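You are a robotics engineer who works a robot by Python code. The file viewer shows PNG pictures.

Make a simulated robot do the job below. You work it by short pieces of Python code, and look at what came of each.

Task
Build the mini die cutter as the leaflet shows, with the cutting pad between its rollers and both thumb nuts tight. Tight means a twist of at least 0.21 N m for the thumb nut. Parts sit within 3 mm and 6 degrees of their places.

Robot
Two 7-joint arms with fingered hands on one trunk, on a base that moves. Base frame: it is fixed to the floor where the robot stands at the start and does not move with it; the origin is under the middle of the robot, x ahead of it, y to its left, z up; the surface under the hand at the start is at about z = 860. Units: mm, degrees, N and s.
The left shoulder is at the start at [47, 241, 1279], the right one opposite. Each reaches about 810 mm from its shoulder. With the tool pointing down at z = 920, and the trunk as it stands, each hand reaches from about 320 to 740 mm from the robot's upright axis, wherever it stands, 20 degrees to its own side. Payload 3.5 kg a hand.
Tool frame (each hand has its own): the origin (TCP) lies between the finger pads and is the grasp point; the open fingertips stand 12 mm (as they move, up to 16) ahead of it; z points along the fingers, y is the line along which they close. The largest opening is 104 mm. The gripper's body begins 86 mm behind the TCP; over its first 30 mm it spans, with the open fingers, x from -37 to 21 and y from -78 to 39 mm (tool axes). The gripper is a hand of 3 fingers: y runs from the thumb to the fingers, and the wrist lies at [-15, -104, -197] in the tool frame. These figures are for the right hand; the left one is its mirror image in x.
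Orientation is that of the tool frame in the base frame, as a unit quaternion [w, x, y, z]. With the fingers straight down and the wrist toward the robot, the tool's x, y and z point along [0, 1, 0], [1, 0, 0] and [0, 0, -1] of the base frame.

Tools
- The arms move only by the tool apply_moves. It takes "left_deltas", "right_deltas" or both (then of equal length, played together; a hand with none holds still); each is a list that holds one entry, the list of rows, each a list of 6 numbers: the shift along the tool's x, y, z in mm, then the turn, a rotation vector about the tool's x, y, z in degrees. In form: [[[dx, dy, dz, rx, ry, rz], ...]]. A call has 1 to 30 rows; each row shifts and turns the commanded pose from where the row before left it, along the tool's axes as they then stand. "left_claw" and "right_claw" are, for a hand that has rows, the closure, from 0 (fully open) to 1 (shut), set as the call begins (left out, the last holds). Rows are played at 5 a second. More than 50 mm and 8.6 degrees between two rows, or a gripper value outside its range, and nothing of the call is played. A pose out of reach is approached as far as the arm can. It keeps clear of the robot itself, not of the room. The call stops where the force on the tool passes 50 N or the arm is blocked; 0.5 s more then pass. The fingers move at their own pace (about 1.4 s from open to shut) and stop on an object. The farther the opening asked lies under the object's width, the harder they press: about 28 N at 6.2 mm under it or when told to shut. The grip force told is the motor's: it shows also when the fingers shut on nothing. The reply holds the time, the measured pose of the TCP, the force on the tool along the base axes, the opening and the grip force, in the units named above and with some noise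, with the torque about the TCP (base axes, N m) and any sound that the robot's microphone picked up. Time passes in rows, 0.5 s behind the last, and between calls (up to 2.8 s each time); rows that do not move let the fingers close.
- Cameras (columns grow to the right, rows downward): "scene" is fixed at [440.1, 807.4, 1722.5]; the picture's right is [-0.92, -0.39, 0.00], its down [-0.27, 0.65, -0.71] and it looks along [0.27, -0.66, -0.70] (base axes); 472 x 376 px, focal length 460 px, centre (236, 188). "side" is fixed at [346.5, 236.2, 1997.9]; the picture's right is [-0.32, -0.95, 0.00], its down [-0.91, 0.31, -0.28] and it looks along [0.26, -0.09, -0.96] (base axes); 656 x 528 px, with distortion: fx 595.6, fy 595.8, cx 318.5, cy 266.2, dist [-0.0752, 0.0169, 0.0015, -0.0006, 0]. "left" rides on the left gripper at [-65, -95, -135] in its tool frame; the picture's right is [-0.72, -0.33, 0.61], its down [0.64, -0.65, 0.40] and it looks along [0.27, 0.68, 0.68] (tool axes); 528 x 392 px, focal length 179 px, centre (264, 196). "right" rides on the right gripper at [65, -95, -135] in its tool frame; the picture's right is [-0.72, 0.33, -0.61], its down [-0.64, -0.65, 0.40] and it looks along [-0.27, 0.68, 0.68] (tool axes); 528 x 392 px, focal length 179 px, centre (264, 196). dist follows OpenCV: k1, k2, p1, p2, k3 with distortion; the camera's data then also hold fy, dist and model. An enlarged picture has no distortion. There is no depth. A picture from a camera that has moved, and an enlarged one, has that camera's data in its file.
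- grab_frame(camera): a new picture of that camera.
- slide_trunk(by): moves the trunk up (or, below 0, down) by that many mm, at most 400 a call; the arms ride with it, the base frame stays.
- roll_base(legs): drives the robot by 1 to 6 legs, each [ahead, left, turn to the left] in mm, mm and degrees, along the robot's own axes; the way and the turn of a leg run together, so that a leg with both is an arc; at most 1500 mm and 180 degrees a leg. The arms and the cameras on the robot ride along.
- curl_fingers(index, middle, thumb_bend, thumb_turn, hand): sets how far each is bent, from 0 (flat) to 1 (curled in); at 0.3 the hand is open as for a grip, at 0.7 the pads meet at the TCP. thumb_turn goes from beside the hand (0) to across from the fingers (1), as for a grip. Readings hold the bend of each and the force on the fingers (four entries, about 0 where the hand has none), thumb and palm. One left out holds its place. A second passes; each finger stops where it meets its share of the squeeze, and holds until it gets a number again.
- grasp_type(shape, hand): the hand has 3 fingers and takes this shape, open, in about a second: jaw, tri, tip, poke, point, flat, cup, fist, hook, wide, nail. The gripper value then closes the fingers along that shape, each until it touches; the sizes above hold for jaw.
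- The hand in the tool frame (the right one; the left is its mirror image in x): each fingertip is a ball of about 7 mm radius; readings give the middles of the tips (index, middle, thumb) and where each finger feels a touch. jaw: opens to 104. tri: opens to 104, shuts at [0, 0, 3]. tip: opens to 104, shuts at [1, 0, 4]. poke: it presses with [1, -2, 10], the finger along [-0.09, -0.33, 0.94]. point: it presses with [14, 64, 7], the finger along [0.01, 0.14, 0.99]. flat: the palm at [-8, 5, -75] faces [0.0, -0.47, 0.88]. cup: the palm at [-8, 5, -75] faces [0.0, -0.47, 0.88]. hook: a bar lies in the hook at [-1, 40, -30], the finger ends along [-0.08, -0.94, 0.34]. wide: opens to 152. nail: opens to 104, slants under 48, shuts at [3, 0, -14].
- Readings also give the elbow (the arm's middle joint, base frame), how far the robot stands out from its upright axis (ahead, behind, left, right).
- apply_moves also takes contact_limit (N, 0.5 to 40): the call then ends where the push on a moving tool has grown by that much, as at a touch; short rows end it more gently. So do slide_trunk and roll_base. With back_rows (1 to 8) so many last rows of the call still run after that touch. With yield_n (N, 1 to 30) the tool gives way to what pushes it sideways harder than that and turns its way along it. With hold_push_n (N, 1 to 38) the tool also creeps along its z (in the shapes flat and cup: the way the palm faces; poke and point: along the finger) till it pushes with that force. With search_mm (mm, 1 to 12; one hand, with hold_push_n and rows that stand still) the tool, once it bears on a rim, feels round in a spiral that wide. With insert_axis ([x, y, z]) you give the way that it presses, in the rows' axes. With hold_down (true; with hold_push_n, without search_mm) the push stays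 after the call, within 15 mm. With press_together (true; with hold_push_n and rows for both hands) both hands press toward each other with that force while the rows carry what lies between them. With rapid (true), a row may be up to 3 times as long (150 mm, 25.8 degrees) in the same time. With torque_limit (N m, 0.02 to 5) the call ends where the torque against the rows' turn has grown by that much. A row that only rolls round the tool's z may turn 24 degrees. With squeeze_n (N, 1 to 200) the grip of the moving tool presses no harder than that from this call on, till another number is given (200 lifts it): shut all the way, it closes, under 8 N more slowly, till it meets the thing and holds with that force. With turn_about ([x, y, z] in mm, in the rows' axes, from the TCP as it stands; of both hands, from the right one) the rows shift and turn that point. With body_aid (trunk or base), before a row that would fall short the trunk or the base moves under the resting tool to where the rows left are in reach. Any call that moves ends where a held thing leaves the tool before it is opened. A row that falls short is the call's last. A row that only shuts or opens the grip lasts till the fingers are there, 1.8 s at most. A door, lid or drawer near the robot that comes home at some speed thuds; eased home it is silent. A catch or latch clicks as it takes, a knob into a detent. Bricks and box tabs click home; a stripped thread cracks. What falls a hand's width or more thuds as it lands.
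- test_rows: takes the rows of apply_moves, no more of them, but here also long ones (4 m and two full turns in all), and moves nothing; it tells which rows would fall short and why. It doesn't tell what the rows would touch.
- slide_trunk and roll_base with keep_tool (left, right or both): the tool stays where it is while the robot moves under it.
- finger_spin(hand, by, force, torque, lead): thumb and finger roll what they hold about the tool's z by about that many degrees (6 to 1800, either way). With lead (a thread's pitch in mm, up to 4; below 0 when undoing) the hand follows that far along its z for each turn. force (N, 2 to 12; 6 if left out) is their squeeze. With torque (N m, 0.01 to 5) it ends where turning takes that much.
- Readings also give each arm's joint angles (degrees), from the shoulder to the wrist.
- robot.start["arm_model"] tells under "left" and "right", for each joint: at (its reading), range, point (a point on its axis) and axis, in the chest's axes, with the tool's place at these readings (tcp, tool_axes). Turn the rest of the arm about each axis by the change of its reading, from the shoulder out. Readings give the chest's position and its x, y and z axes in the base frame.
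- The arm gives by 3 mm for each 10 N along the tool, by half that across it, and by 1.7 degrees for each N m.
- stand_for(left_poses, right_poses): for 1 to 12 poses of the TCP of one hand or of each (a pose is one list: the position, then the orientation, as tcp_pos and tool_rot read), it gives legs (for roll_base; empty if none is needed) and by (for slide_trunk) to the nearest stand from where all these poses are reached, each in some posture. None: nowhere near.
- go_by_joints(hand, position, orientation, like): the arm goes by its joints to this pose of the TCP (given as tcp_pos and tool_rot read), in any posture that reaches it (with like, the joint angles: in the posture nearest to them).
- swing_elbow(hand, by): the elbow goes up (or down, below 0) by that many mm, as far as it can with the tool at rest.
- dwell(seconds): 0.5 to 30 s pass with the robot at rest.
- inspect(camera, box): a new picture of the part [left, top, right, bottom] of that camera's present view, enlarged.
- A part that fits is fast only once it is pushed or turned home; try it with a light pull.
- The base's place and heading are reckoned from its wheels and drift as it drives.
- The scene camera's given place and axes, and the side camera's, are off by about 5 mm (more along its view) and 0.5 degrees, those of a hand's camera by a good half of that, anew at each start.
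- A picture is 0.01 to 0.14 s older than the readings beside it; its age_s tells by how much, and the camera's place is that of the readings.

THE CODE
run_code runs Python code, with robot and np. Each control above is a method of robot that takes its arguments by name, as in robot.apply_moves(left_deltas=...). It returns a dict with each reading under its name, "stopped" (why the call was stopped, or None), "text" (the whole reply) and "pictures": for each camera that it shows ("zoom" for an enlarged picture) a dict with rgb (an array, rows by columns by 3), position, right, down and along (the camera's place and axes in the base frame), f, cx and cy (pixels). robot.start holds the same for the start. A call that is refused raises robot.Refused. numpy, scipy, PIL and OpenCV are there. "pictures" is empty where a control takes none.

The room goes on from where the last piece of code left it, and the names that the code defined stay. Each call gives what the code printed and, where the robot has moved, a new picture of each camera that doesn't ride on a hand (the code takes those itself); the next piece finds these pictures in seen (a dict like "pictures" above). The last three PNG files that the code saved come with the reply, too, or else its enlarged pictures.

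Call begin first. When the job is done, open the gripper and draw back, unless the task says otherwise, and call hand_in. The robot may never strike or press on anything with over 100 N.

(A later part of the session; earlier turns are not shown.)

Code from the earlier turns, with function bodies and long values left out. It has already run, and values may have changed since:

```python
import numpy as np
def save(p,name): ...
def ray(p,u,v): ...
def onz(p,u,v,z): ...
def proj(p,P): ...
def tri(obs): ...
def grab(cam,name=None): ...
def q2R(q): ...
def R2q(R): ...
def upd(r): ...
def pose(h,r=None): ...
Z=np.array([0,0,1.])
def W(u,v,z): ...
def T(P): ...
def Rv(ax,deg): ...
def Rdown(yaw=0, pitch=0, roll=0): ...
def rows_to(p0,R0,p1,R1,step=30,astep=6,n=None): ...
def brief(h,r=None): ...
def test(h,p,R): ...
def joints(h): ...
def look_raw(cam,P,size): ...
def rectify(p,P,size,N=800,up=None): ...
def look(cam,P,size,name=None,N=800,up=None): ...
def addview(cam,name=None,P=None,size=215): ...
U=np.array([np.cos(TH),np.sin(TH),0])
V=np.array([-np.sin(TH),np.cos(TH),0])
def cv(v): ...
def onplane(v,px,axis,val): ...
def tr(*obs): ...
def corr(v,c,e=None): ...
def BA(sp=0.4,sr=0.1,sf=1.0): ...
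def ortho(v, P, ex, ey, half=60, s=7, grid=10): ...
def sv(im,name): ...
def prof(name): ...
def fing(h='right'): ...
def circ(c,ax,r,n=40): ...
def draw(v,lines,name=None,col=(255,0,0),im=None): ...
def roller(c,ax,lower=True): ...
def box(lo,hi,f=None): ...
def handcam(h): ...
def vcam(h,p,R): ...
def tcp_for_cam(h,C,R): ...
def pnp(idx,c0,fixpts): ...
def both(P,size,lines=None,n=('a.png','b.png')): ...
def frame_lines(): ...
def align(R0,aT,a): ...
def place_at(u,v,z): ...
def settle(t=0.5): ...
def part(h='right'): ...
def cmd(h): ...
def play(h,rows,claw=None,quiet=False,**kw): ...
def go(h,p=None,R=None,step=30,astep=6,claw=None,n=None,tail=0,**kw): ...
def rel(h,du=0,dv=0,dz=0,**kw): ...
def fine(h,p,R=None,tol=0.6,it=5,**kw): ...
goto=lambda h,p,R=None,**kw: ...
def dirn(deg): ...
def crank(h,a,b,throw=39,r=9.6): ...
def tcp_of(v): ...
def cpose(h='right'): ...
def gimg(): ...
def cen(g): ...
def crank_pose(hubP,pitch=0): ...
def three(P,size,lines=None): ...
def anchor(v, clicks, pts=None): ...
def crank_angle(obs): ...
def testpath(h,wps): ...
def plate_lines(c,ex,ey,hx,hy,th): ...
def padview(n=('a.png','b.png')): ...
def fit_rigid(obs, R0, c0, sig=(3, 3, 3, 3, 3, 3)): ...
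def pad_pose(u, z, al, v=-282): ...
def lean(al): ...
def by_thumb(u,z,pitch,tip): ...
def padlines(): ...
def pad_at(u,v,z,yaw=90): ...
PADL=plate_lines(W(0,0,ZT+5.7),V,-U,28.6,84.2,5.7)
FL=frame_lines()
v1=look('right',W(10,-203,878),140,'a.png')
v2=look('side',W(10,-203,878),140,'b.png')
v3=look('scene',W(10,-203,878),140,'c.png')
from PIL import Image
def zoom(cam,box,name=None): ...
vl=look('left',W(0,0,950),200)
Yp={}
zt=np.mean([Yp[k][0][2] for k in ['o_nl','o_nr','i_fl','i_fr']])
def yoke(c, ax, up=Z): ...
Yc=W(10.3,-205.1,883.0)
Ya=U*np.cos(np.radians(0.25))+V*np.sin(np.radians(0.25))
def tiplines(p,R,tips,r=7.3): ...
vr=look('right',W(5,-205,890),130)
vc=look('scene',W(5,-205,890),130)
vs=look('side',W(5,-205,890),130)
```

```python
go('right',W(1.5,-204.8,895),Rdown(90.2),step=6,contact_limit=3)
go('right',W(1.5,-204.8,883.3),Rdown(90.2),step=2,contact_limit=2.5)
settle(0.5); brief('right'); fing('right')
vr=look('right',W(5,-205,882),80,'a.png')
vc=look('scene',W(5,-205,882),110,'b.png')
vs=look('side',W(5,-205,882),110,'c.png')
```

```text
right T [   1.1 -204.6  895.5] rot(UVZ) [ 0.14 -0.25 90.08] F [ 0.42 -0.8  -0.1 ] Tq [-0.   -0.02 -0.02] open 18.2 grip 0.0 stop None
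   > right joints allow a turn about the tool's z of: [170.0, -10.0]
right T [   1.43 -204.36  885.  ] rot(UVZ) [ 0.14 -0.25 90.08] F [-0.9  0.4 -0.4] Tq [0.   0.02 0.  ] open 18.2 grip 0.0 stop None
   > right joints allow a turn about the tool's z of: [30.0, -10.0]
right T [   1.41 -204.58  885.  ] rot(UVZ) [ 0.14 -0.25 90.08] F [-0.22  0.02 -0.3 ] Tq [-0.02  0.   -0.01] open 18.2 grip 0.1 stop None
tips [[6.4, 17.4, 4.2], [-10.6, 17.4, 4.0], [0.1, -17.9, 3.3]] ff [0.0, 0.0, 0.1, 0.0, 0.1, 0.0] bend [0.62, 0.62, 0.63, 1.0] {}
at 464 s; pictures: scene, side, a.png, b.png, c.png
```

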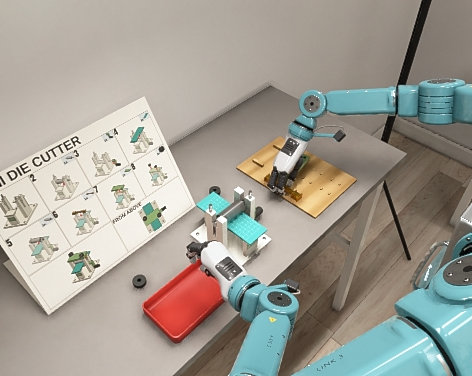

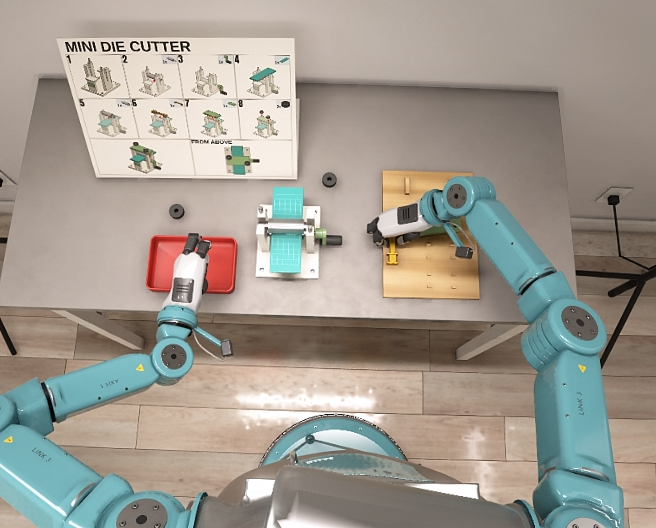

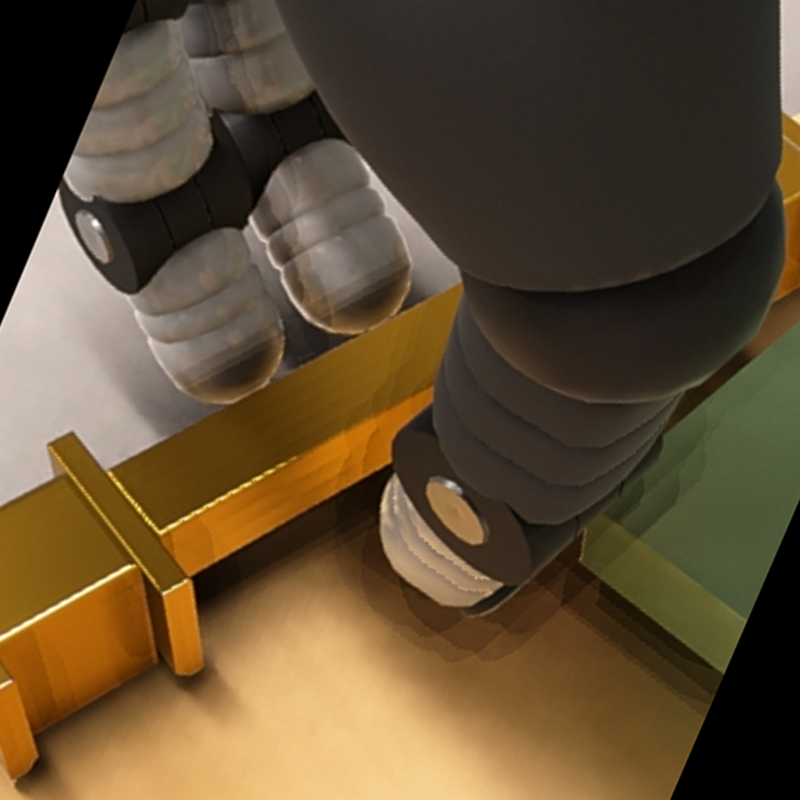

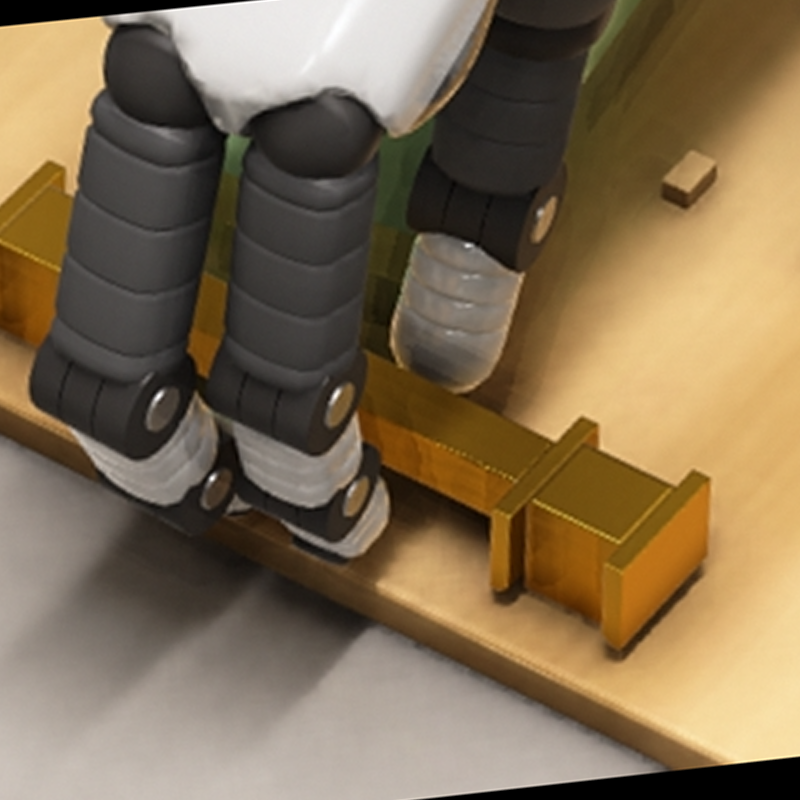

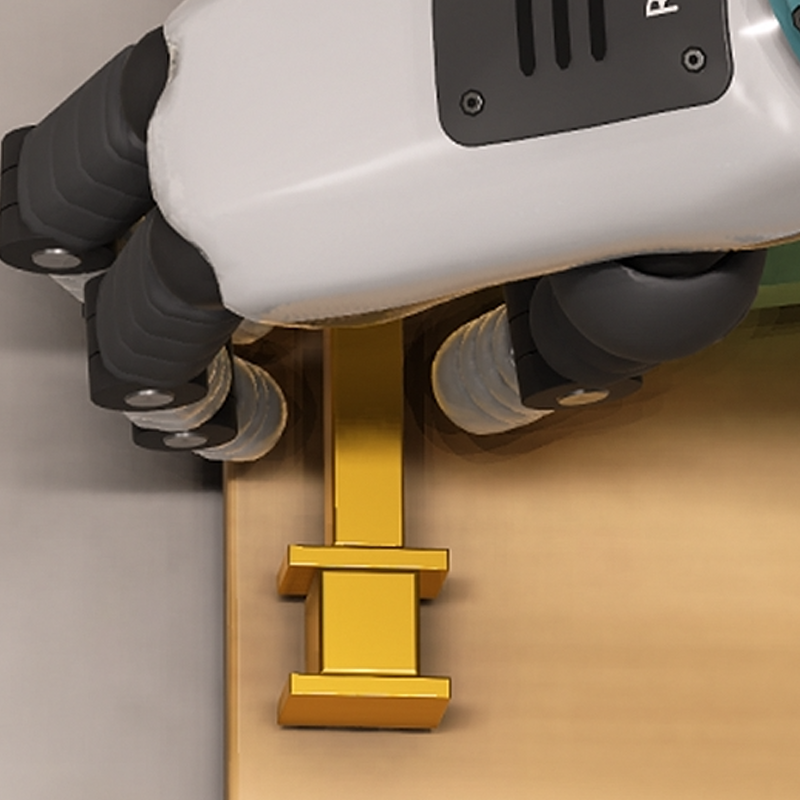

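```python
print('index',tr((vr,(218,343)),(vs,(235,408))))
print('thumb',tr((vc,(447,338)),(vs,(484,378))))
print('flange nr',tr((vr,(167,592)),(vs,(448,566)),(vc,(599,424))))
print('flange fl',tr((vr,(74,433)),(vs,(290,547)),(vc,(492,512))))
print('flange bottom nr',onplane(vr,(178,677),'u',-26.5), onplane(vr,(167,592),'u',-26.5))
print('bar side',onplane(vr,(290,463),'v',-209.8), onplane(vr,(303,513),'v',-209.8))
p,R=pose('right'); print(T(p+R@np.array([6.4,17.4,4.2])),T(p+R@np.array([0.1,-17.9,3.3])))
```

```text
index (array([  -4.13, -187.04,  878.91]), [0.57, 0.57])
thumb (array([   2.07, -221.35,  879.29]), [0.23, 0.23])
flange nr (array([ -26.92, -215.09,  884.51]), [0.34, 0.46, 0.38])
flange fl (array([ -24.52, -193.44,  884.08]), [0.36, 0.66, 0.64])
flange bottom nr [ -26.5  -212.51  865.97] [ -26.5  -213.28  881.98]
bar side [ -10.28 -209.8   885.77] [  -9.16 -209.8   876.87]
[  -5.01 -187.17  880.87] [   1.34 -222.47  881.62]
at 464 s; pictures: none, as the robot has not moved
```

```python
play('right',[[0]*6]*8,1.0,squeeze_n=5); fing('right')
play('right',[[0]*6]*4,1.0,squeeze_n=12); fing('right')
pc,Rc=cmd('right')
go('right',pc+np.array([0,0,25.]),Rc,step=4,contact_limit=5); settle(0.5); brief('right'); fing('right')
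vr=look('right',W(10,-205,903),130,'a.png')
vc=look('scene',W(10,-205,903),130,'b.png')
vs=look('side',W(10,-205,903),130,'c.png')
```

```text
right T [   1.45 -204.68  885.  ] rot(UVZ) [ 0.14 -0.25 90.08] F [ 0.23  0.52 -0.8 ] Tq [-0.01  0.02 -0.02] open 3.8 grip 5.4 stop None
   > right joints allow a turn about the tool's z of: [30.0, -10.0]
tips [[5.5, 8.8, 4.3], [-11.3, 8.7, 4.3], [0.2, -11.1, 2.7]] ff [3.7, 1.8, 0.1, 0.1, 6.2, 0.1] bend [0.68, 0.68, 0.68, 1.0] {'right_touch': [[6.4, 4.4, 3.6], [-10.9, 4.1, 3.1], [-0.2, -5.3, 2.6]]}
right T [   1.54 -204.64  884.9 ] rot(UVZ) [ 0.14 -0.25 90.08] F [ 0.83 -0.22 -0.3 ] Tq [-0.    0.01  0.  ] open 3.8 grip 12.1 stop None
   > right joints allow a turn about the tool's z of: [30.0, -10.0]
tips [[7.3, 7.9, 3.7], [-9.8, 9.4, 4.8], [-0.3, -10.9, 2.8]] ff [7.4, 4.3, 0.0, 0.1, 11.9, 0.0] bend [0.69, 0.69, 0.68, 1.0] {'right_touch': [[6.7, 4.0, 4.5], [-11.0, 4.5, 4.6], [-0.7, -6.3, 3.6]]}
right T [   2.47 -205.67  908.8 ] rot(UVZ) [ 0.1  -0.07 90.08] F [ 0.83 -0.22 -1.3 ] Tq [ 0.02 -0.    0.01] open 3.7 grip 12.2 stop None
   > right joints allow a turn about the tool's z of: [180.0, -10.0]
right T [   2.53 -205.55  908.8 ] rot(UVZ) [ 0.14 -0.25 90.08] F [ 0.55  0.53 -2.2 ] Tq [-0.01 -0.    0.01] open 3.7 grip 12.1 stop None
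tips [[6.2, 7.6, 4.4], [-9.8, 9.4, 4.8], [-0.3, -10.9, 2.8]] ff [7.7, 3.8, 0.1, 0.0, 11.6, 0.1] bend [0.68, 0.68, 0.68, 1.0] {'right_touch': [[6.2, 4.3, 4.7], [-10.4, 4.0, 4.4], [0.3, -6.0, 2.5]]}
at 469 s; pictures: scene, side, a.png, b.png, c.png
```

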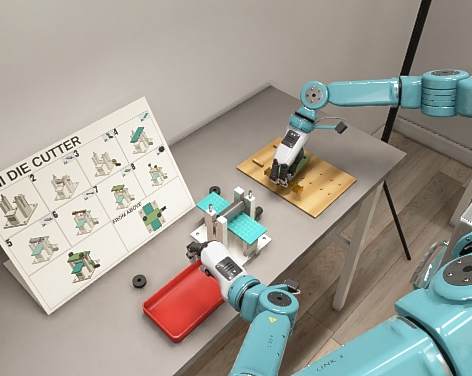

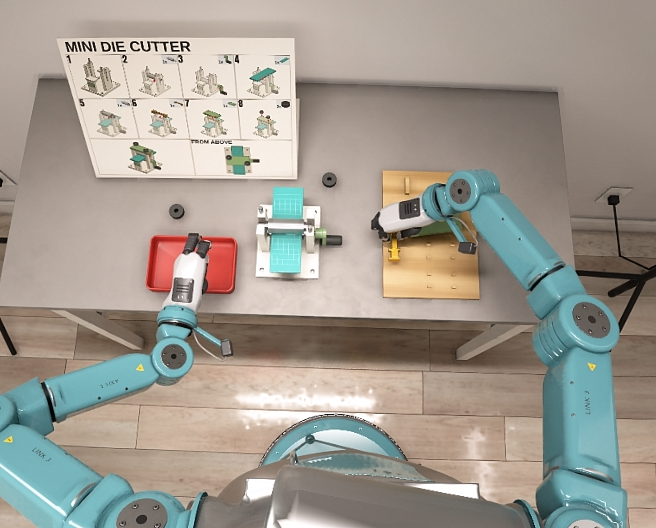

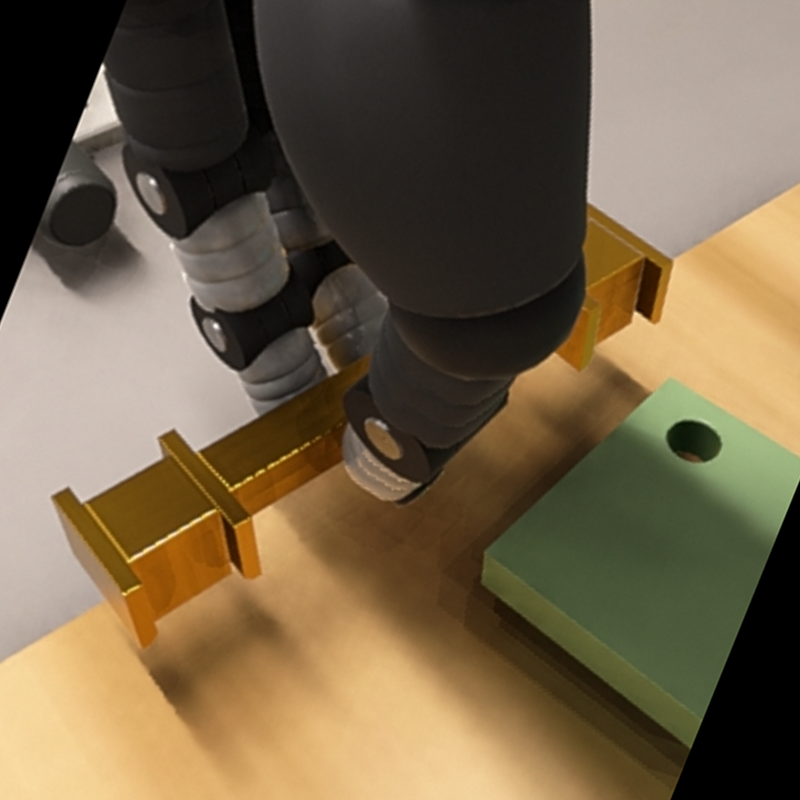

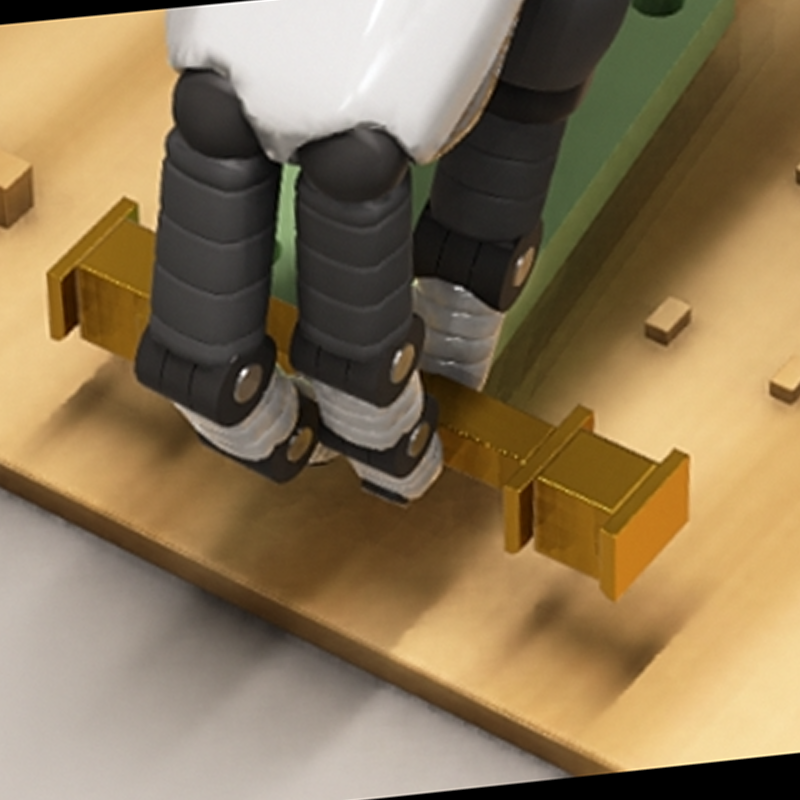

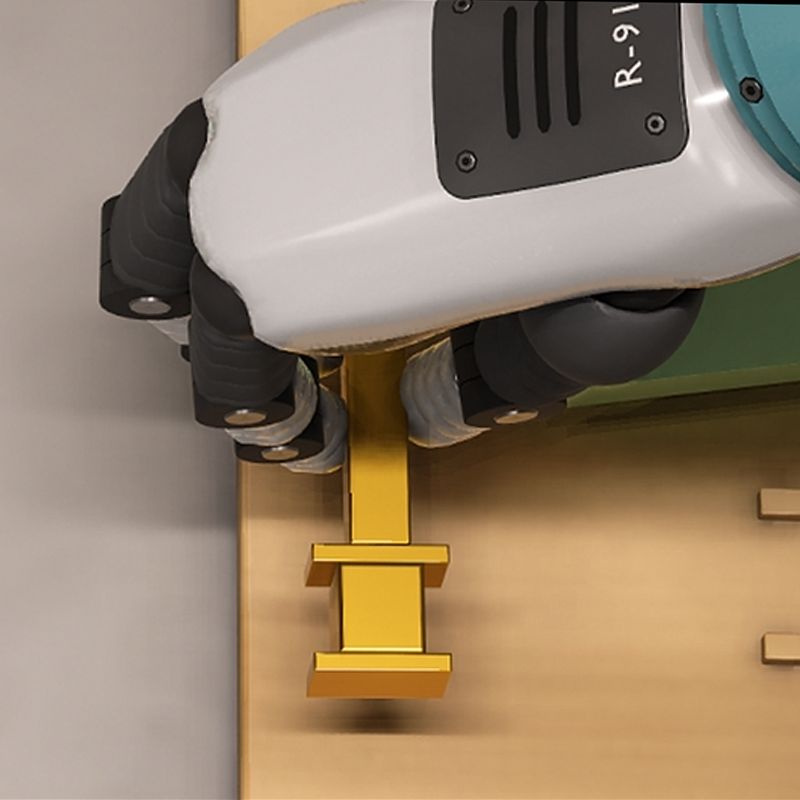

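```python
go('right',W(2,-205,1030),Rdown(90),step=15)
go('right',W(0,-100,1035),Rdown(30),step=15,astep=5)
go('right',W(0.5,8.3,1025),Rdown(0),step=15,astep=5)
settle(0.6); brief('right'); fing('right')
p,R=pose('right'); cT=np.array([-8.3,-0.8,-0.5]); c=p+R@cT; print(T(c))
vl,vr=both(W(0,0,1000),150,FL+yoke(c,R[:,0],-R[:,2]))
```

```text
right T [  -0.05 -203.   1030.2 ] rot(UVZ) [ 0.04  0.28 90.08] F [ 0.07 -0.19 -0.9 ] Tq [-0.01  0.02 -0.01] open 3.7 grip 12.3 stop None
   > right joints allow a turn about the tool's z of: [190.0, -30.0]
right T [  -1.3  -101.01 1035.  ] rot(UVZ) [-0.13  0.23 29.96] F [-0.32 -0.01 -1.6 ] Tq [ 0.02 -0.    0.01] open 3.7 grip 12.0 stop None
   > right joints allow a turn about the tool's z of: [100.0, -80.0]
right T [   0.37    7.89 1024.4 ] rot(UVZ) [-0.22 -0.12 -0.24] F [ 0.71  1.23 -1.5 ] Tq [-0.01 -0.01 -0.02] open 3.3 grip 11.9 stop None
   > right joints allow a turn about the tool's z of: [10.0, -80.0]
right T [   1.18    8.31 1024.1 ] rot(UVZ) [-0.04 -0.25 -0.08] F [-0.37  0.4  -1.5 ] Tq [-0.02  0.   -0.01] open 4.0 grip 12.2 stop None
tips [[6.2, 8.9, 5.4], [-11.0, 10.0, 4.4], [-0.5, -10.6, 3.1]] ff [8.3, 3.6, 0.1, 0.1, 11.7, 0.0] bend [0.68, 0.68, 0.68, 1.0] {'right_touch': [[5.7, 4.3, 3.4], [-11.7, 4.2, 4.1], [0.2, -6.2, 2.3]]}
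[   0.36    0.01 1024.6 ]
at 477 s; pictures: scene, side, a.png, b.png
```

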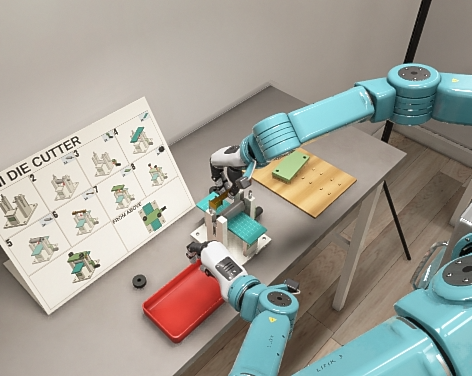

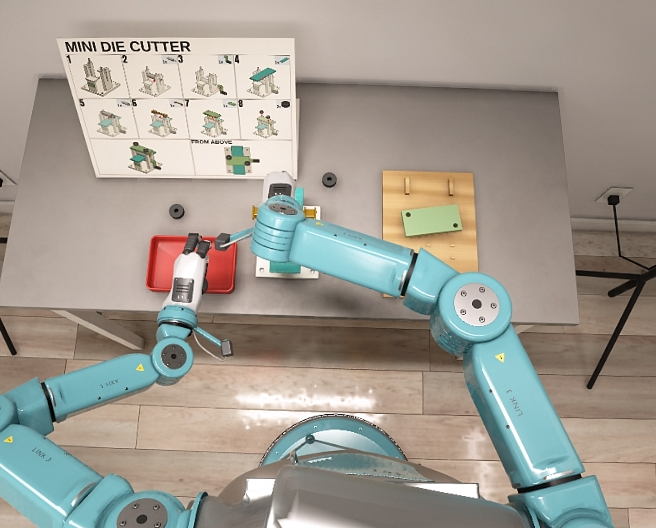

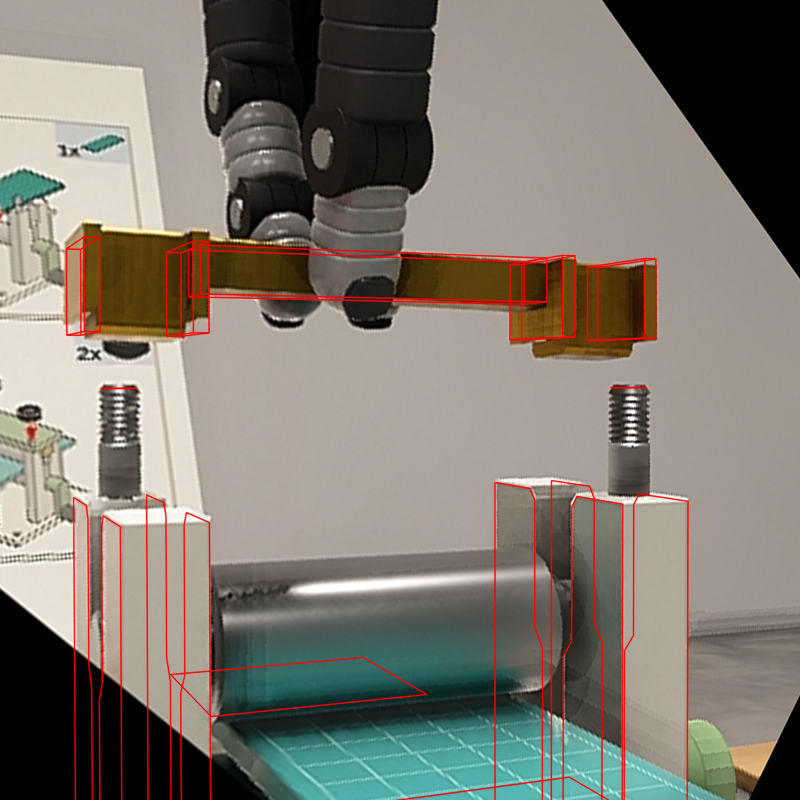

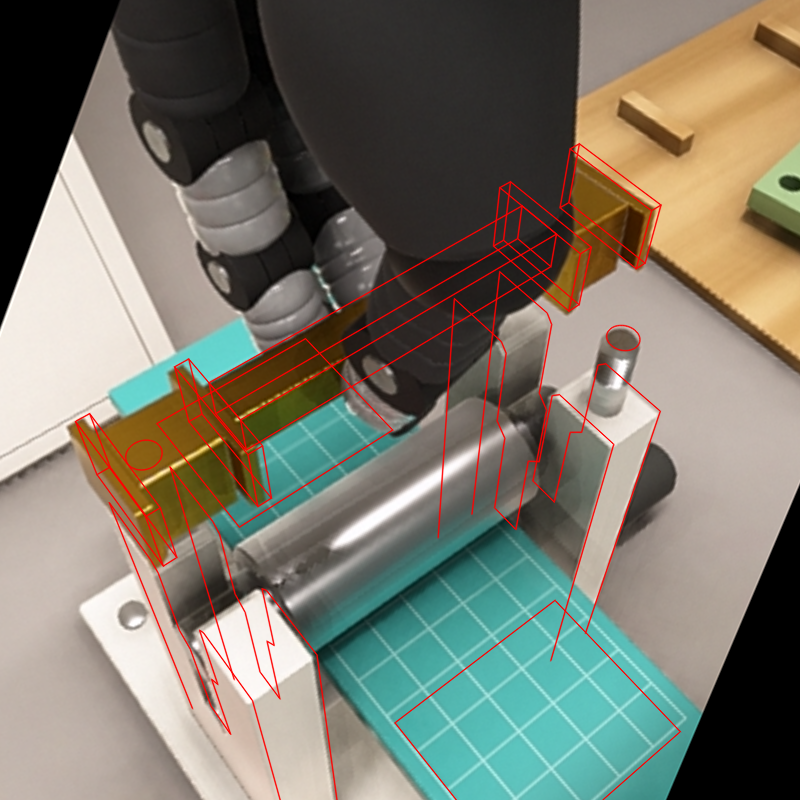

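```python
Rt=Rv(U,-1.1)@Rdown(0)
go('right',W(0.3,8.3,1001),Rt,step=5,contact_limit=3)
settle(0.6); brief('right')
p,R=pose('right'); Ry=Rv(U,1.1)@R; cT=np.array([-8.3,-0.8,-1.6]); c=p+R@cT; print(T(c))
v1=look('left',W(0,-45,985),60,'a.png'); v2=look('left',W(0,45,985),60,'b.png'); v3=look('right',W(0,45,985),60,'c.png'); v4=look('right',W(0,-45,985),60); v5=look('side',W(0,0,990),140)
```

```text
right T [   2.18    7.09 1000.8 ] rot(UVZ) [-1.2   0.27 -0.08] F [ 0.16 -0.15 -1.5 ] Tq [ 0.02 -0.    0.  ] open 4.0 grip 12.1 stop None
   > right joints allow a turn about the tool's z of: [10.0, -80.0]
right T [   1.98    7.33 1000.8 ] rot(UVZ) [-1.2   0.27 -0.08] F [-0.04 -0.45 -1.2 ] Tq [ 0.01 -0.01  0.01] open 4.0 grip 12.2 stop None
[   1.18   -0.93 1002.58]
at 479 s; pictures: scene, side, a.png, b.png, c.png
```

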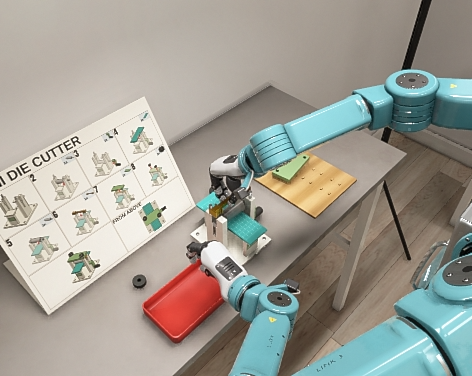

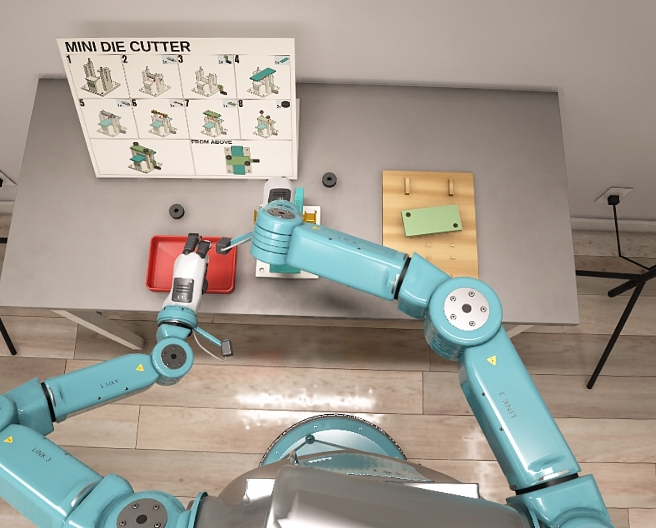

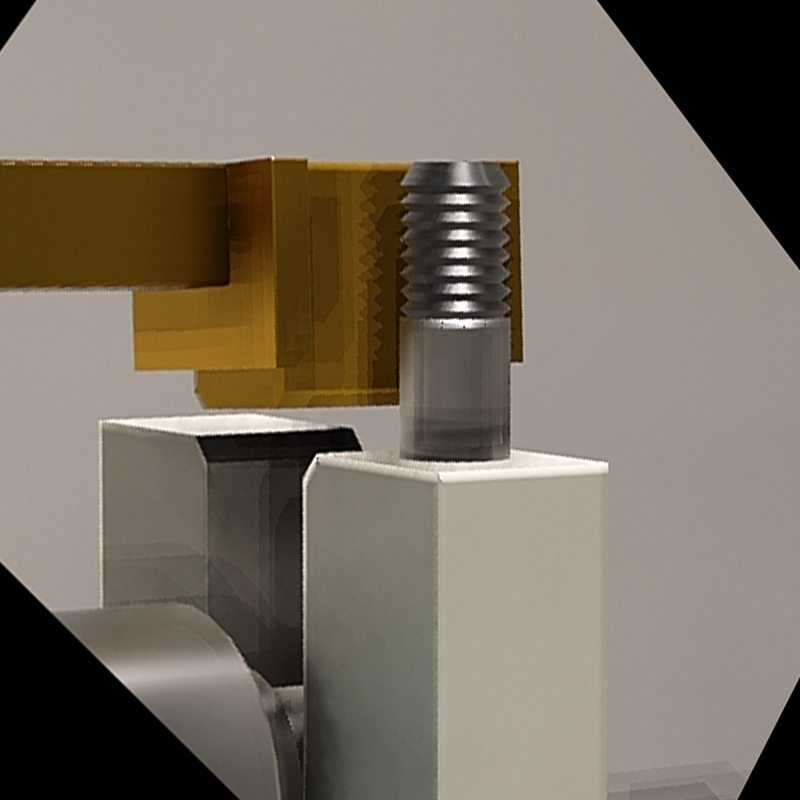

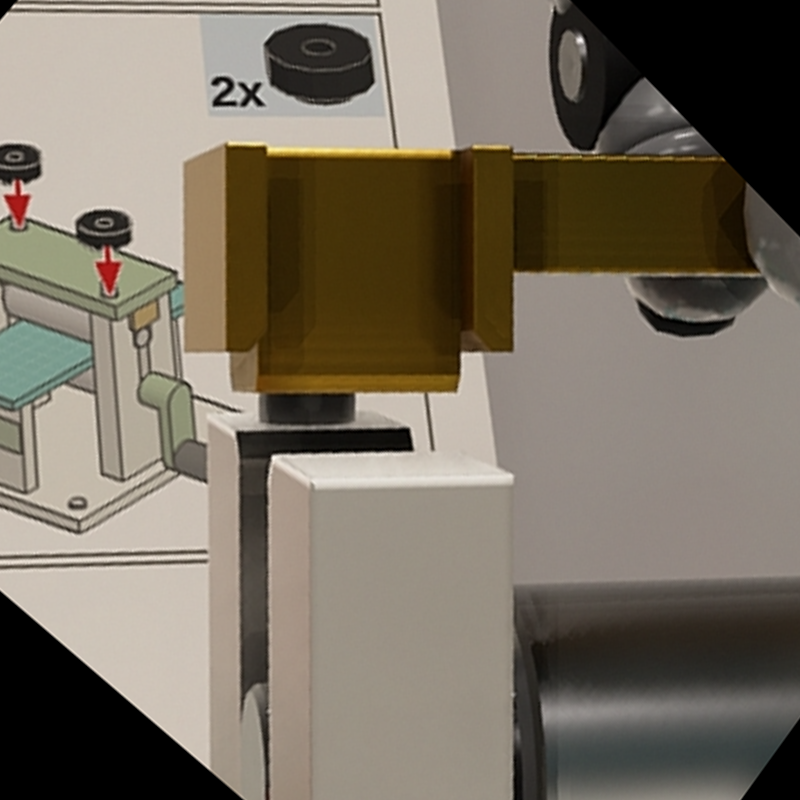

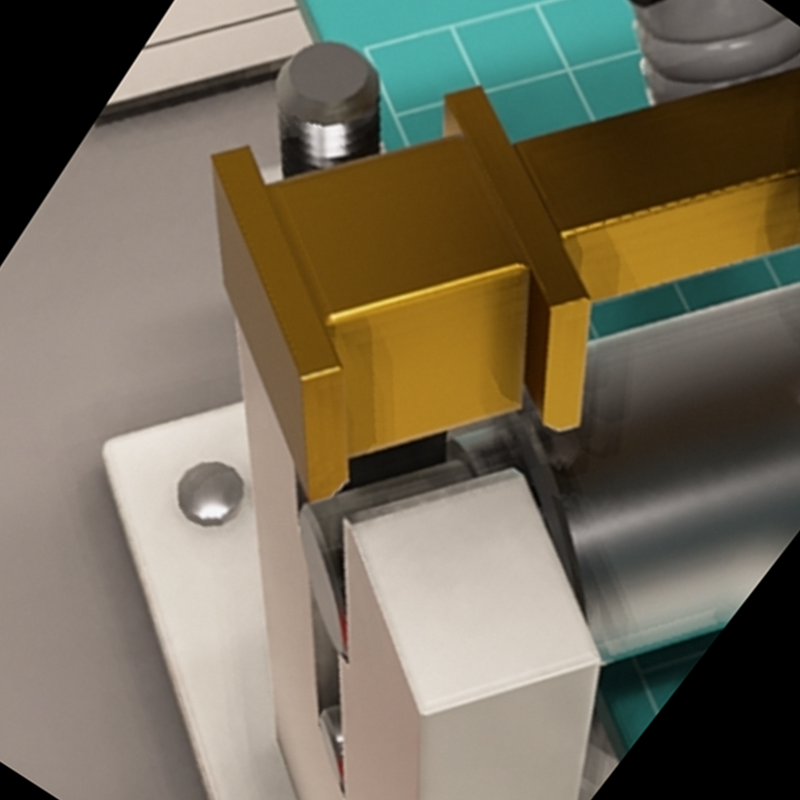

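```python
for n,a,b in [('o near outer',(227,144),(303,377)),('o near inner',(266,146),(340,368)),('o far outer',(185,160),(212,155)),('i near outer',(474,147),(552,307)),('i near inner',(513,147),(588,298)),('post outer near',(311,484),(423,712)),('post inner near',(513,480),(598,661)),('post slot',(277,457),(349,521))]:
    print(n,tr((v2,a),(v3,b)))
draw(v4,[],'a.png'); draw(v5,[],'b.png')
```

```text
o near outer (array([  -8.26,   54.8 , 1001.39]), [0.14, 0.14])
o near inner (array([  -8.28,   52.06, 1001.23]), [0.23, 0.23])
o far outer (array([  13.2 ,   55.06, 1000.16]), [0.14, 0.14])
i near outer (array([  -8.08,   36.57, 1001.12]), [0.12, 0.12])
i near inner (array([  -8.17,   33.78, 1001.1 ]), [0.24, 0.24])
post outer near (array([-24.48,  51.53, 978.55]), [0.08, 0.08])
post inner near (array([-24.72,  37.74, 978.48]), [0.22, 0.22])
post slot (array([ -7.57,  51.41, 978.65]), [0.35, 0.35])
at 479 s; pictures: a.png, b.png
```

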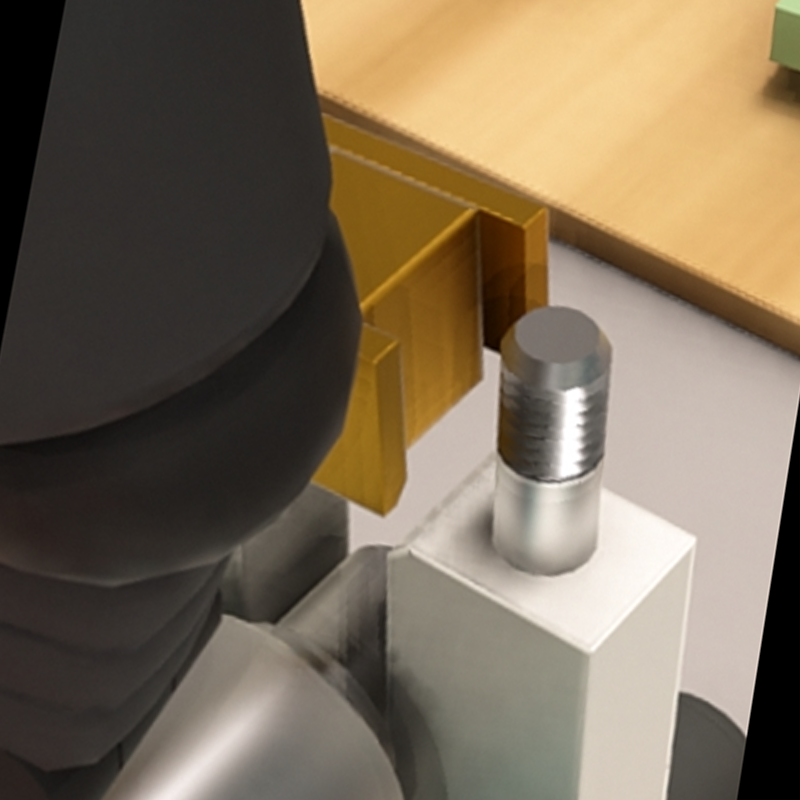

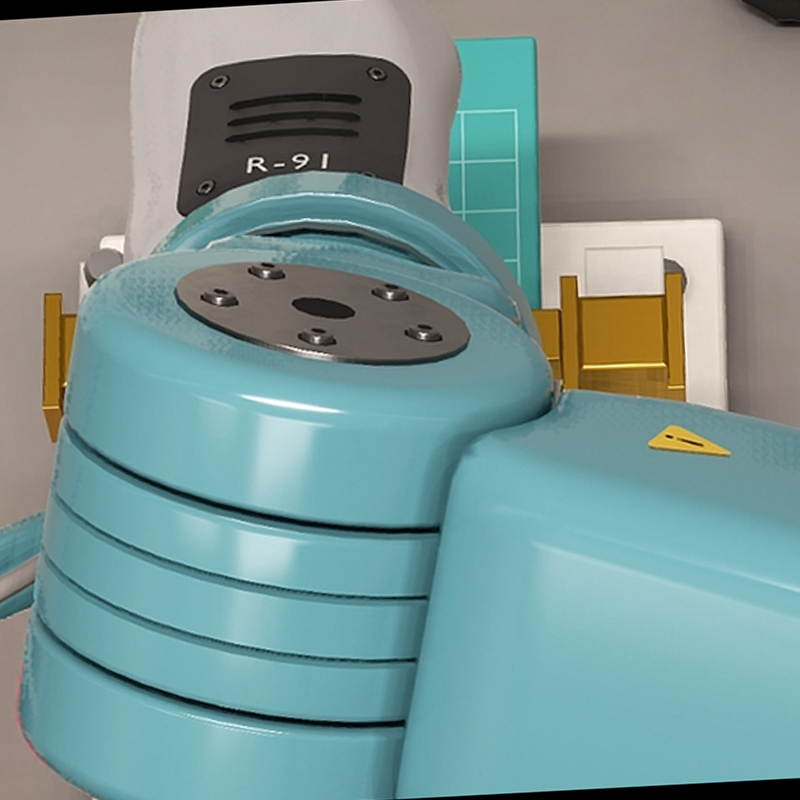

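```python
for n,a,b in [('i near inner',(274,157),(376,361)),('i near outer',(307,158),(399,342)),('o near outer',(519,160),(547,208)),('post inner near',(439,475),(590,650)),('post outer near',(608,466),(695,541)),('post slot',(318,456),(409,546)),('stud',(457,161),(558,334))]:
    print(n,tr((v1,a),(v4,b)))
for n,px,z in [('L o far outer',(45,293),1001),('L o near outer',(42,406),1001),('R o far outer',(682,274),1000),('R o near outer',(685,386),1000),('R i far inner',(561,277),1000),('R post far outer',(663,246),978.4),('R post far inner',(585,248),978.4),('L post far outer',(80,262),978.4)]: print(n,onplane(v5,px,'z',z))
```

```text
i near inner (array([  -7.75,  -35.39, 1000.11]), [0.15, 0.15])
i near outer (array([  -7.81,  -38.03, 1000.02]), [0.2, 0.2])
o near outer (array([ -7.65, -56.31, 999.81]), [0.2, 0.2])
post inner near (array([-24.98, -38.57, 978.59]), [0.13, 0.13])
post outer near (array([-25.17, -52.37, 978.52]), [0.16, 0.16])
post slot (array([ -8.35, -38.67, 978.6 ]), [0.11, 0.11])
stud (array([-16.05, -45.6 , 999.83]), [0.15, 0.15])
L o far outer [  12.1    55.02 1001.  ]
L o near outer [  -8.71   55.29 1001.  ]
R o far outer [  12.43  -55.46 1000.  ]
R o near outer [  -8.13  -55.51 1000.  ]
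R i far inner [  12.55  -34.56 1000.  ]
R post far outer [ 26.03 -51.91 978.4 ]
R post far inner [ 26.11 -38.12 978.4 ]
L post far outer [ 26.38  51.68 978.4 ]
at 479 s; pictures: none, as the robot has not moved
```

```python
pc,Rc=cmd('right')
dR=Rv(Z,-0.45)@Rv(U,-0.6)@Rv(V,-2.8)
c0=pc+Rc@cT
pn=c0+dR@(pc-c0)-U*1.5+V*0.35
go('right',pn,dR@Rc,step=2,astep=1.5,tail=1)
pc,Rc=cmd('right')
go('right',pc+np.array([0,0,-10.]),Rc,step=1.2,contact_limit=3)
settle(0.5); brief('right')
v1=look('left',W(0,0,980),140,'a.png'); v3=look('right',W(0,45,980),60,'b.png'); v4=look('right',W(0,-45,980),60,'c.png')
```

```text
right T [   0.69    9.3  1000.2 ] rot(UVZ) [-1.95 -2.83 -0.49] F [ 0.66  0.79 -0.4 ] Tq [0.02 0.01 0.01] open 4.0 grip 11.7 stop None
   > right joints allow a turn about the tool's z of: [10.0, -90.0]
right T [  0.55   8.28 993.  ] rot(UVZ) [-1.95 -2.83 -0.49] F [ 0.39 -0.17  0.2 ] Tq [ 0.01 -0.04  0.  ] open 4.0 grip 12.9 stop stopped in row 9 (right hand): the force on the tool changed by as much as was asked; the commanded pose now lies on the row's line, as far along as the tool got
   > right joints allow a turn about the tool's z of: [10.0, -90.0]
   > stopped in row 9 (right hand): the force on the tool changed by as much as was asked; the commanded pose now lies on the row's line, as far along as the tool got
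right T [  0.32   8.3  993.4 ] rot(UVZ) [-2.01 -2.93 -0.65] F [ 1.03 -1.85 -0.6 ] Tq [-0.02 -0.03 -0.01] open 3.1 grip 12.6 stop None
at 483 s; pictures: scene, side, a.png, b.png, c.png
```

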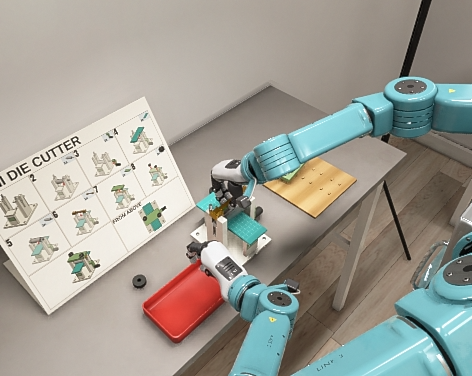

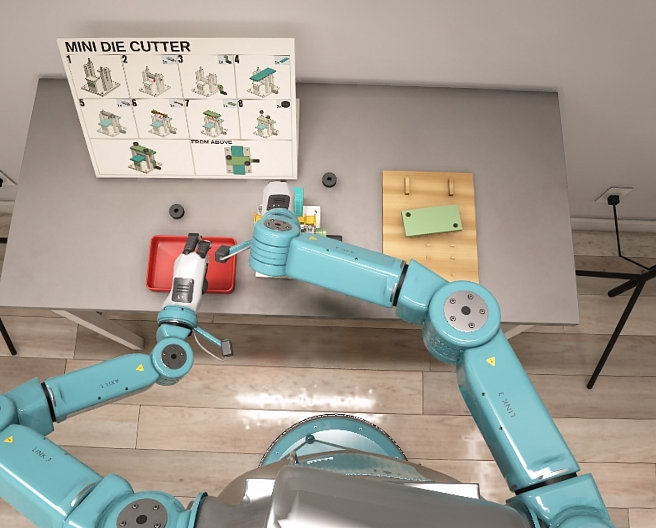

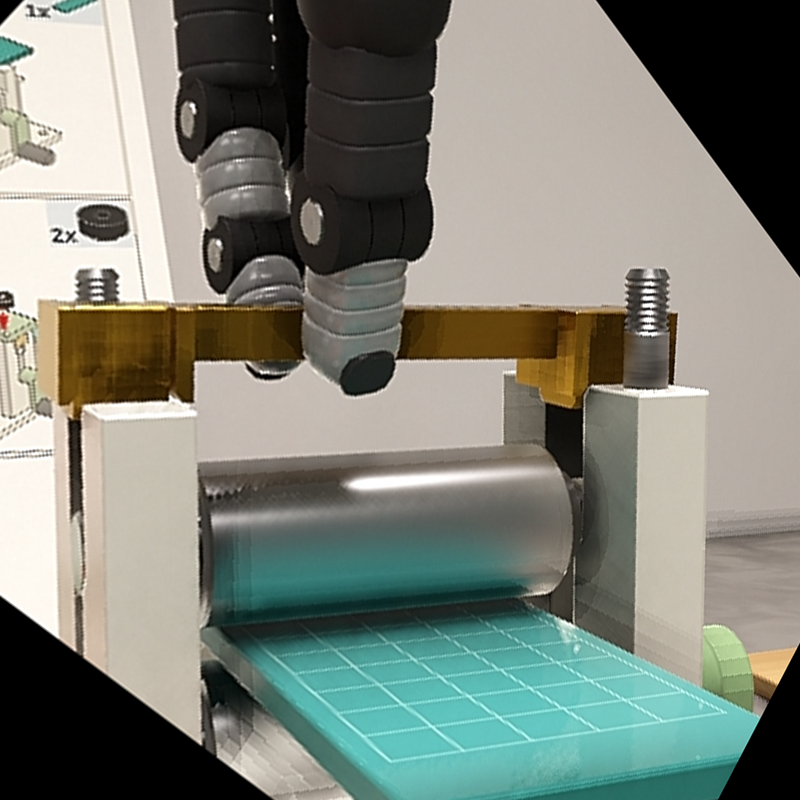

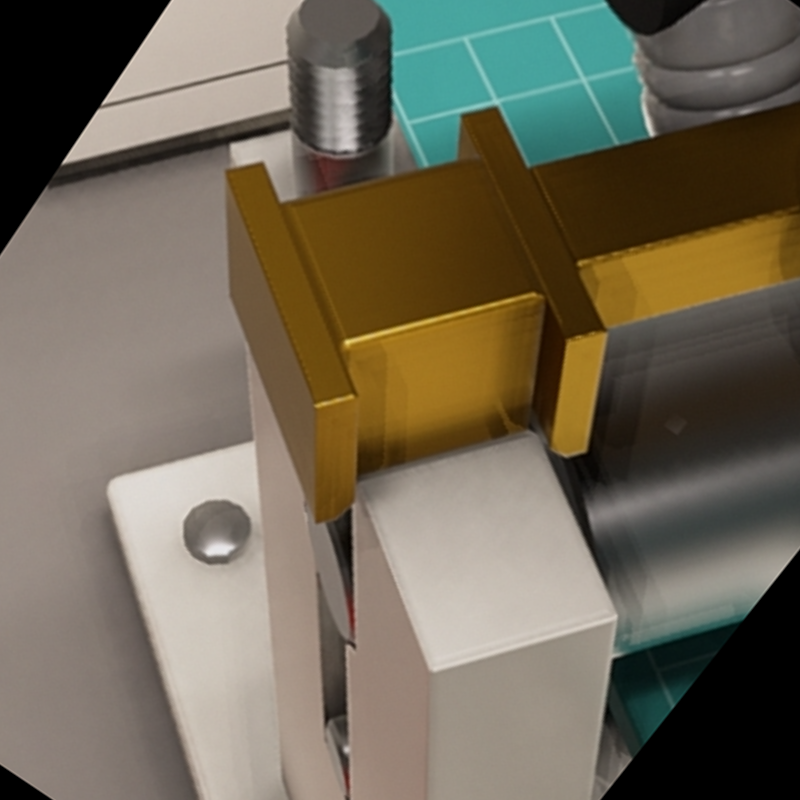

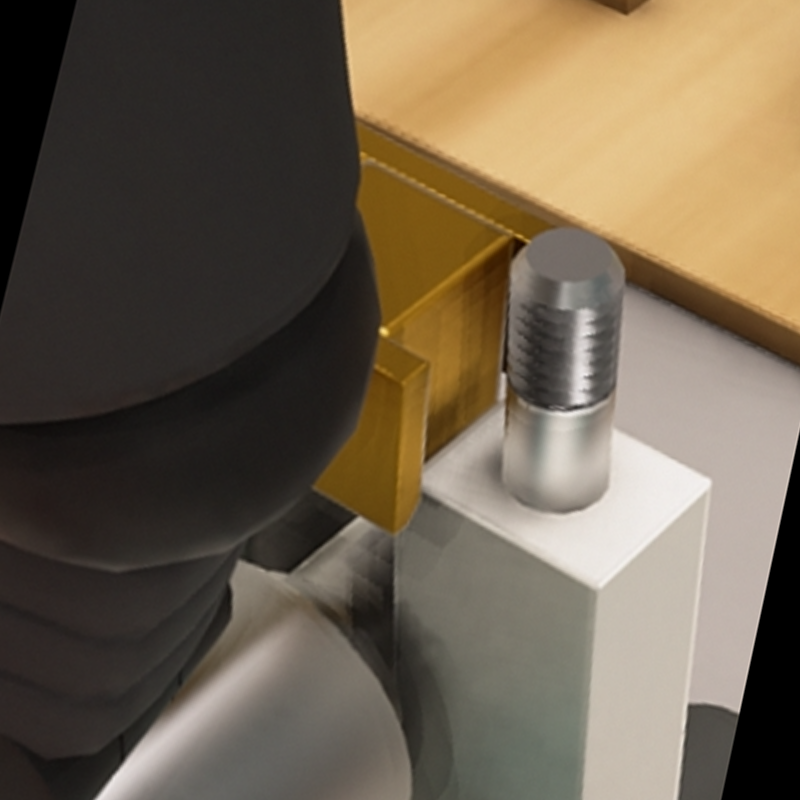

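```python
pc,Rc=cmd('right')
go('right',pc-V*0.9+U*0.3+Z*0.3,Rc,step=1,tail=1)
pc,Rc=cmd('right')
go('right',pc+np.array([0,0,-7.]),Rc,step=0.8,contact_limit=3.5)
settle(0.5); brief('right'); fing('right')
v1=look('left',W(0,0,980),140,'a.png'); v3=look('right',W(0,45,980),60,'b.png'); v4=look('right',W(0,-45,980),60,'c.png')
```

```text
right T [  0.36   8.21 993.4 ] rot(UVZ) [-2.01 -2.93 -0.49] F [ 0.3  -1.06 -0.3 ] Tq [ 0.02 -0.03 -0.03] open 3.1 grip 12.0 stop None
   > right joints allow a turn about the tool's z of: [10.0, -90.0]
right T [  0.67   6.83 987.4 ] rot(UVZ) [-2.01 -2.93 -0.49] F [-0.26  0.97 -0.4 ] Tq [ 0.01  0.03 -0.05] open 3.0 grip 11.7 stop None
   > right joints allow a turn about the tool's z of: [10.0, -80.0]
right T [  0.67   6.83 987.4 ] rot(UVZ) [-2.01 -2.93 -0.49] F [-0.35 -0.77 -1.1 ] Tq [-0.03  0.04 -0.02] open 3.0 grip 11.7 stop None
tips [[6.3, 7.8, 3.6], [-11.3, 8.5, 3.5], [0.5, -11.2, 3.2]] ff [8.9, 3.4, 0.0, 0.0, 11.8, 0.0] bend [0.69, 0.68, 0.68, 1.0] {'right_touch': [[7.5, 3.5, 4.1], [-10.8, 3.3, 4.6], [1.5, -6.5, 3.3]]}
at 486 s; pictures: scene, side, a.png, b.png, c.png
```

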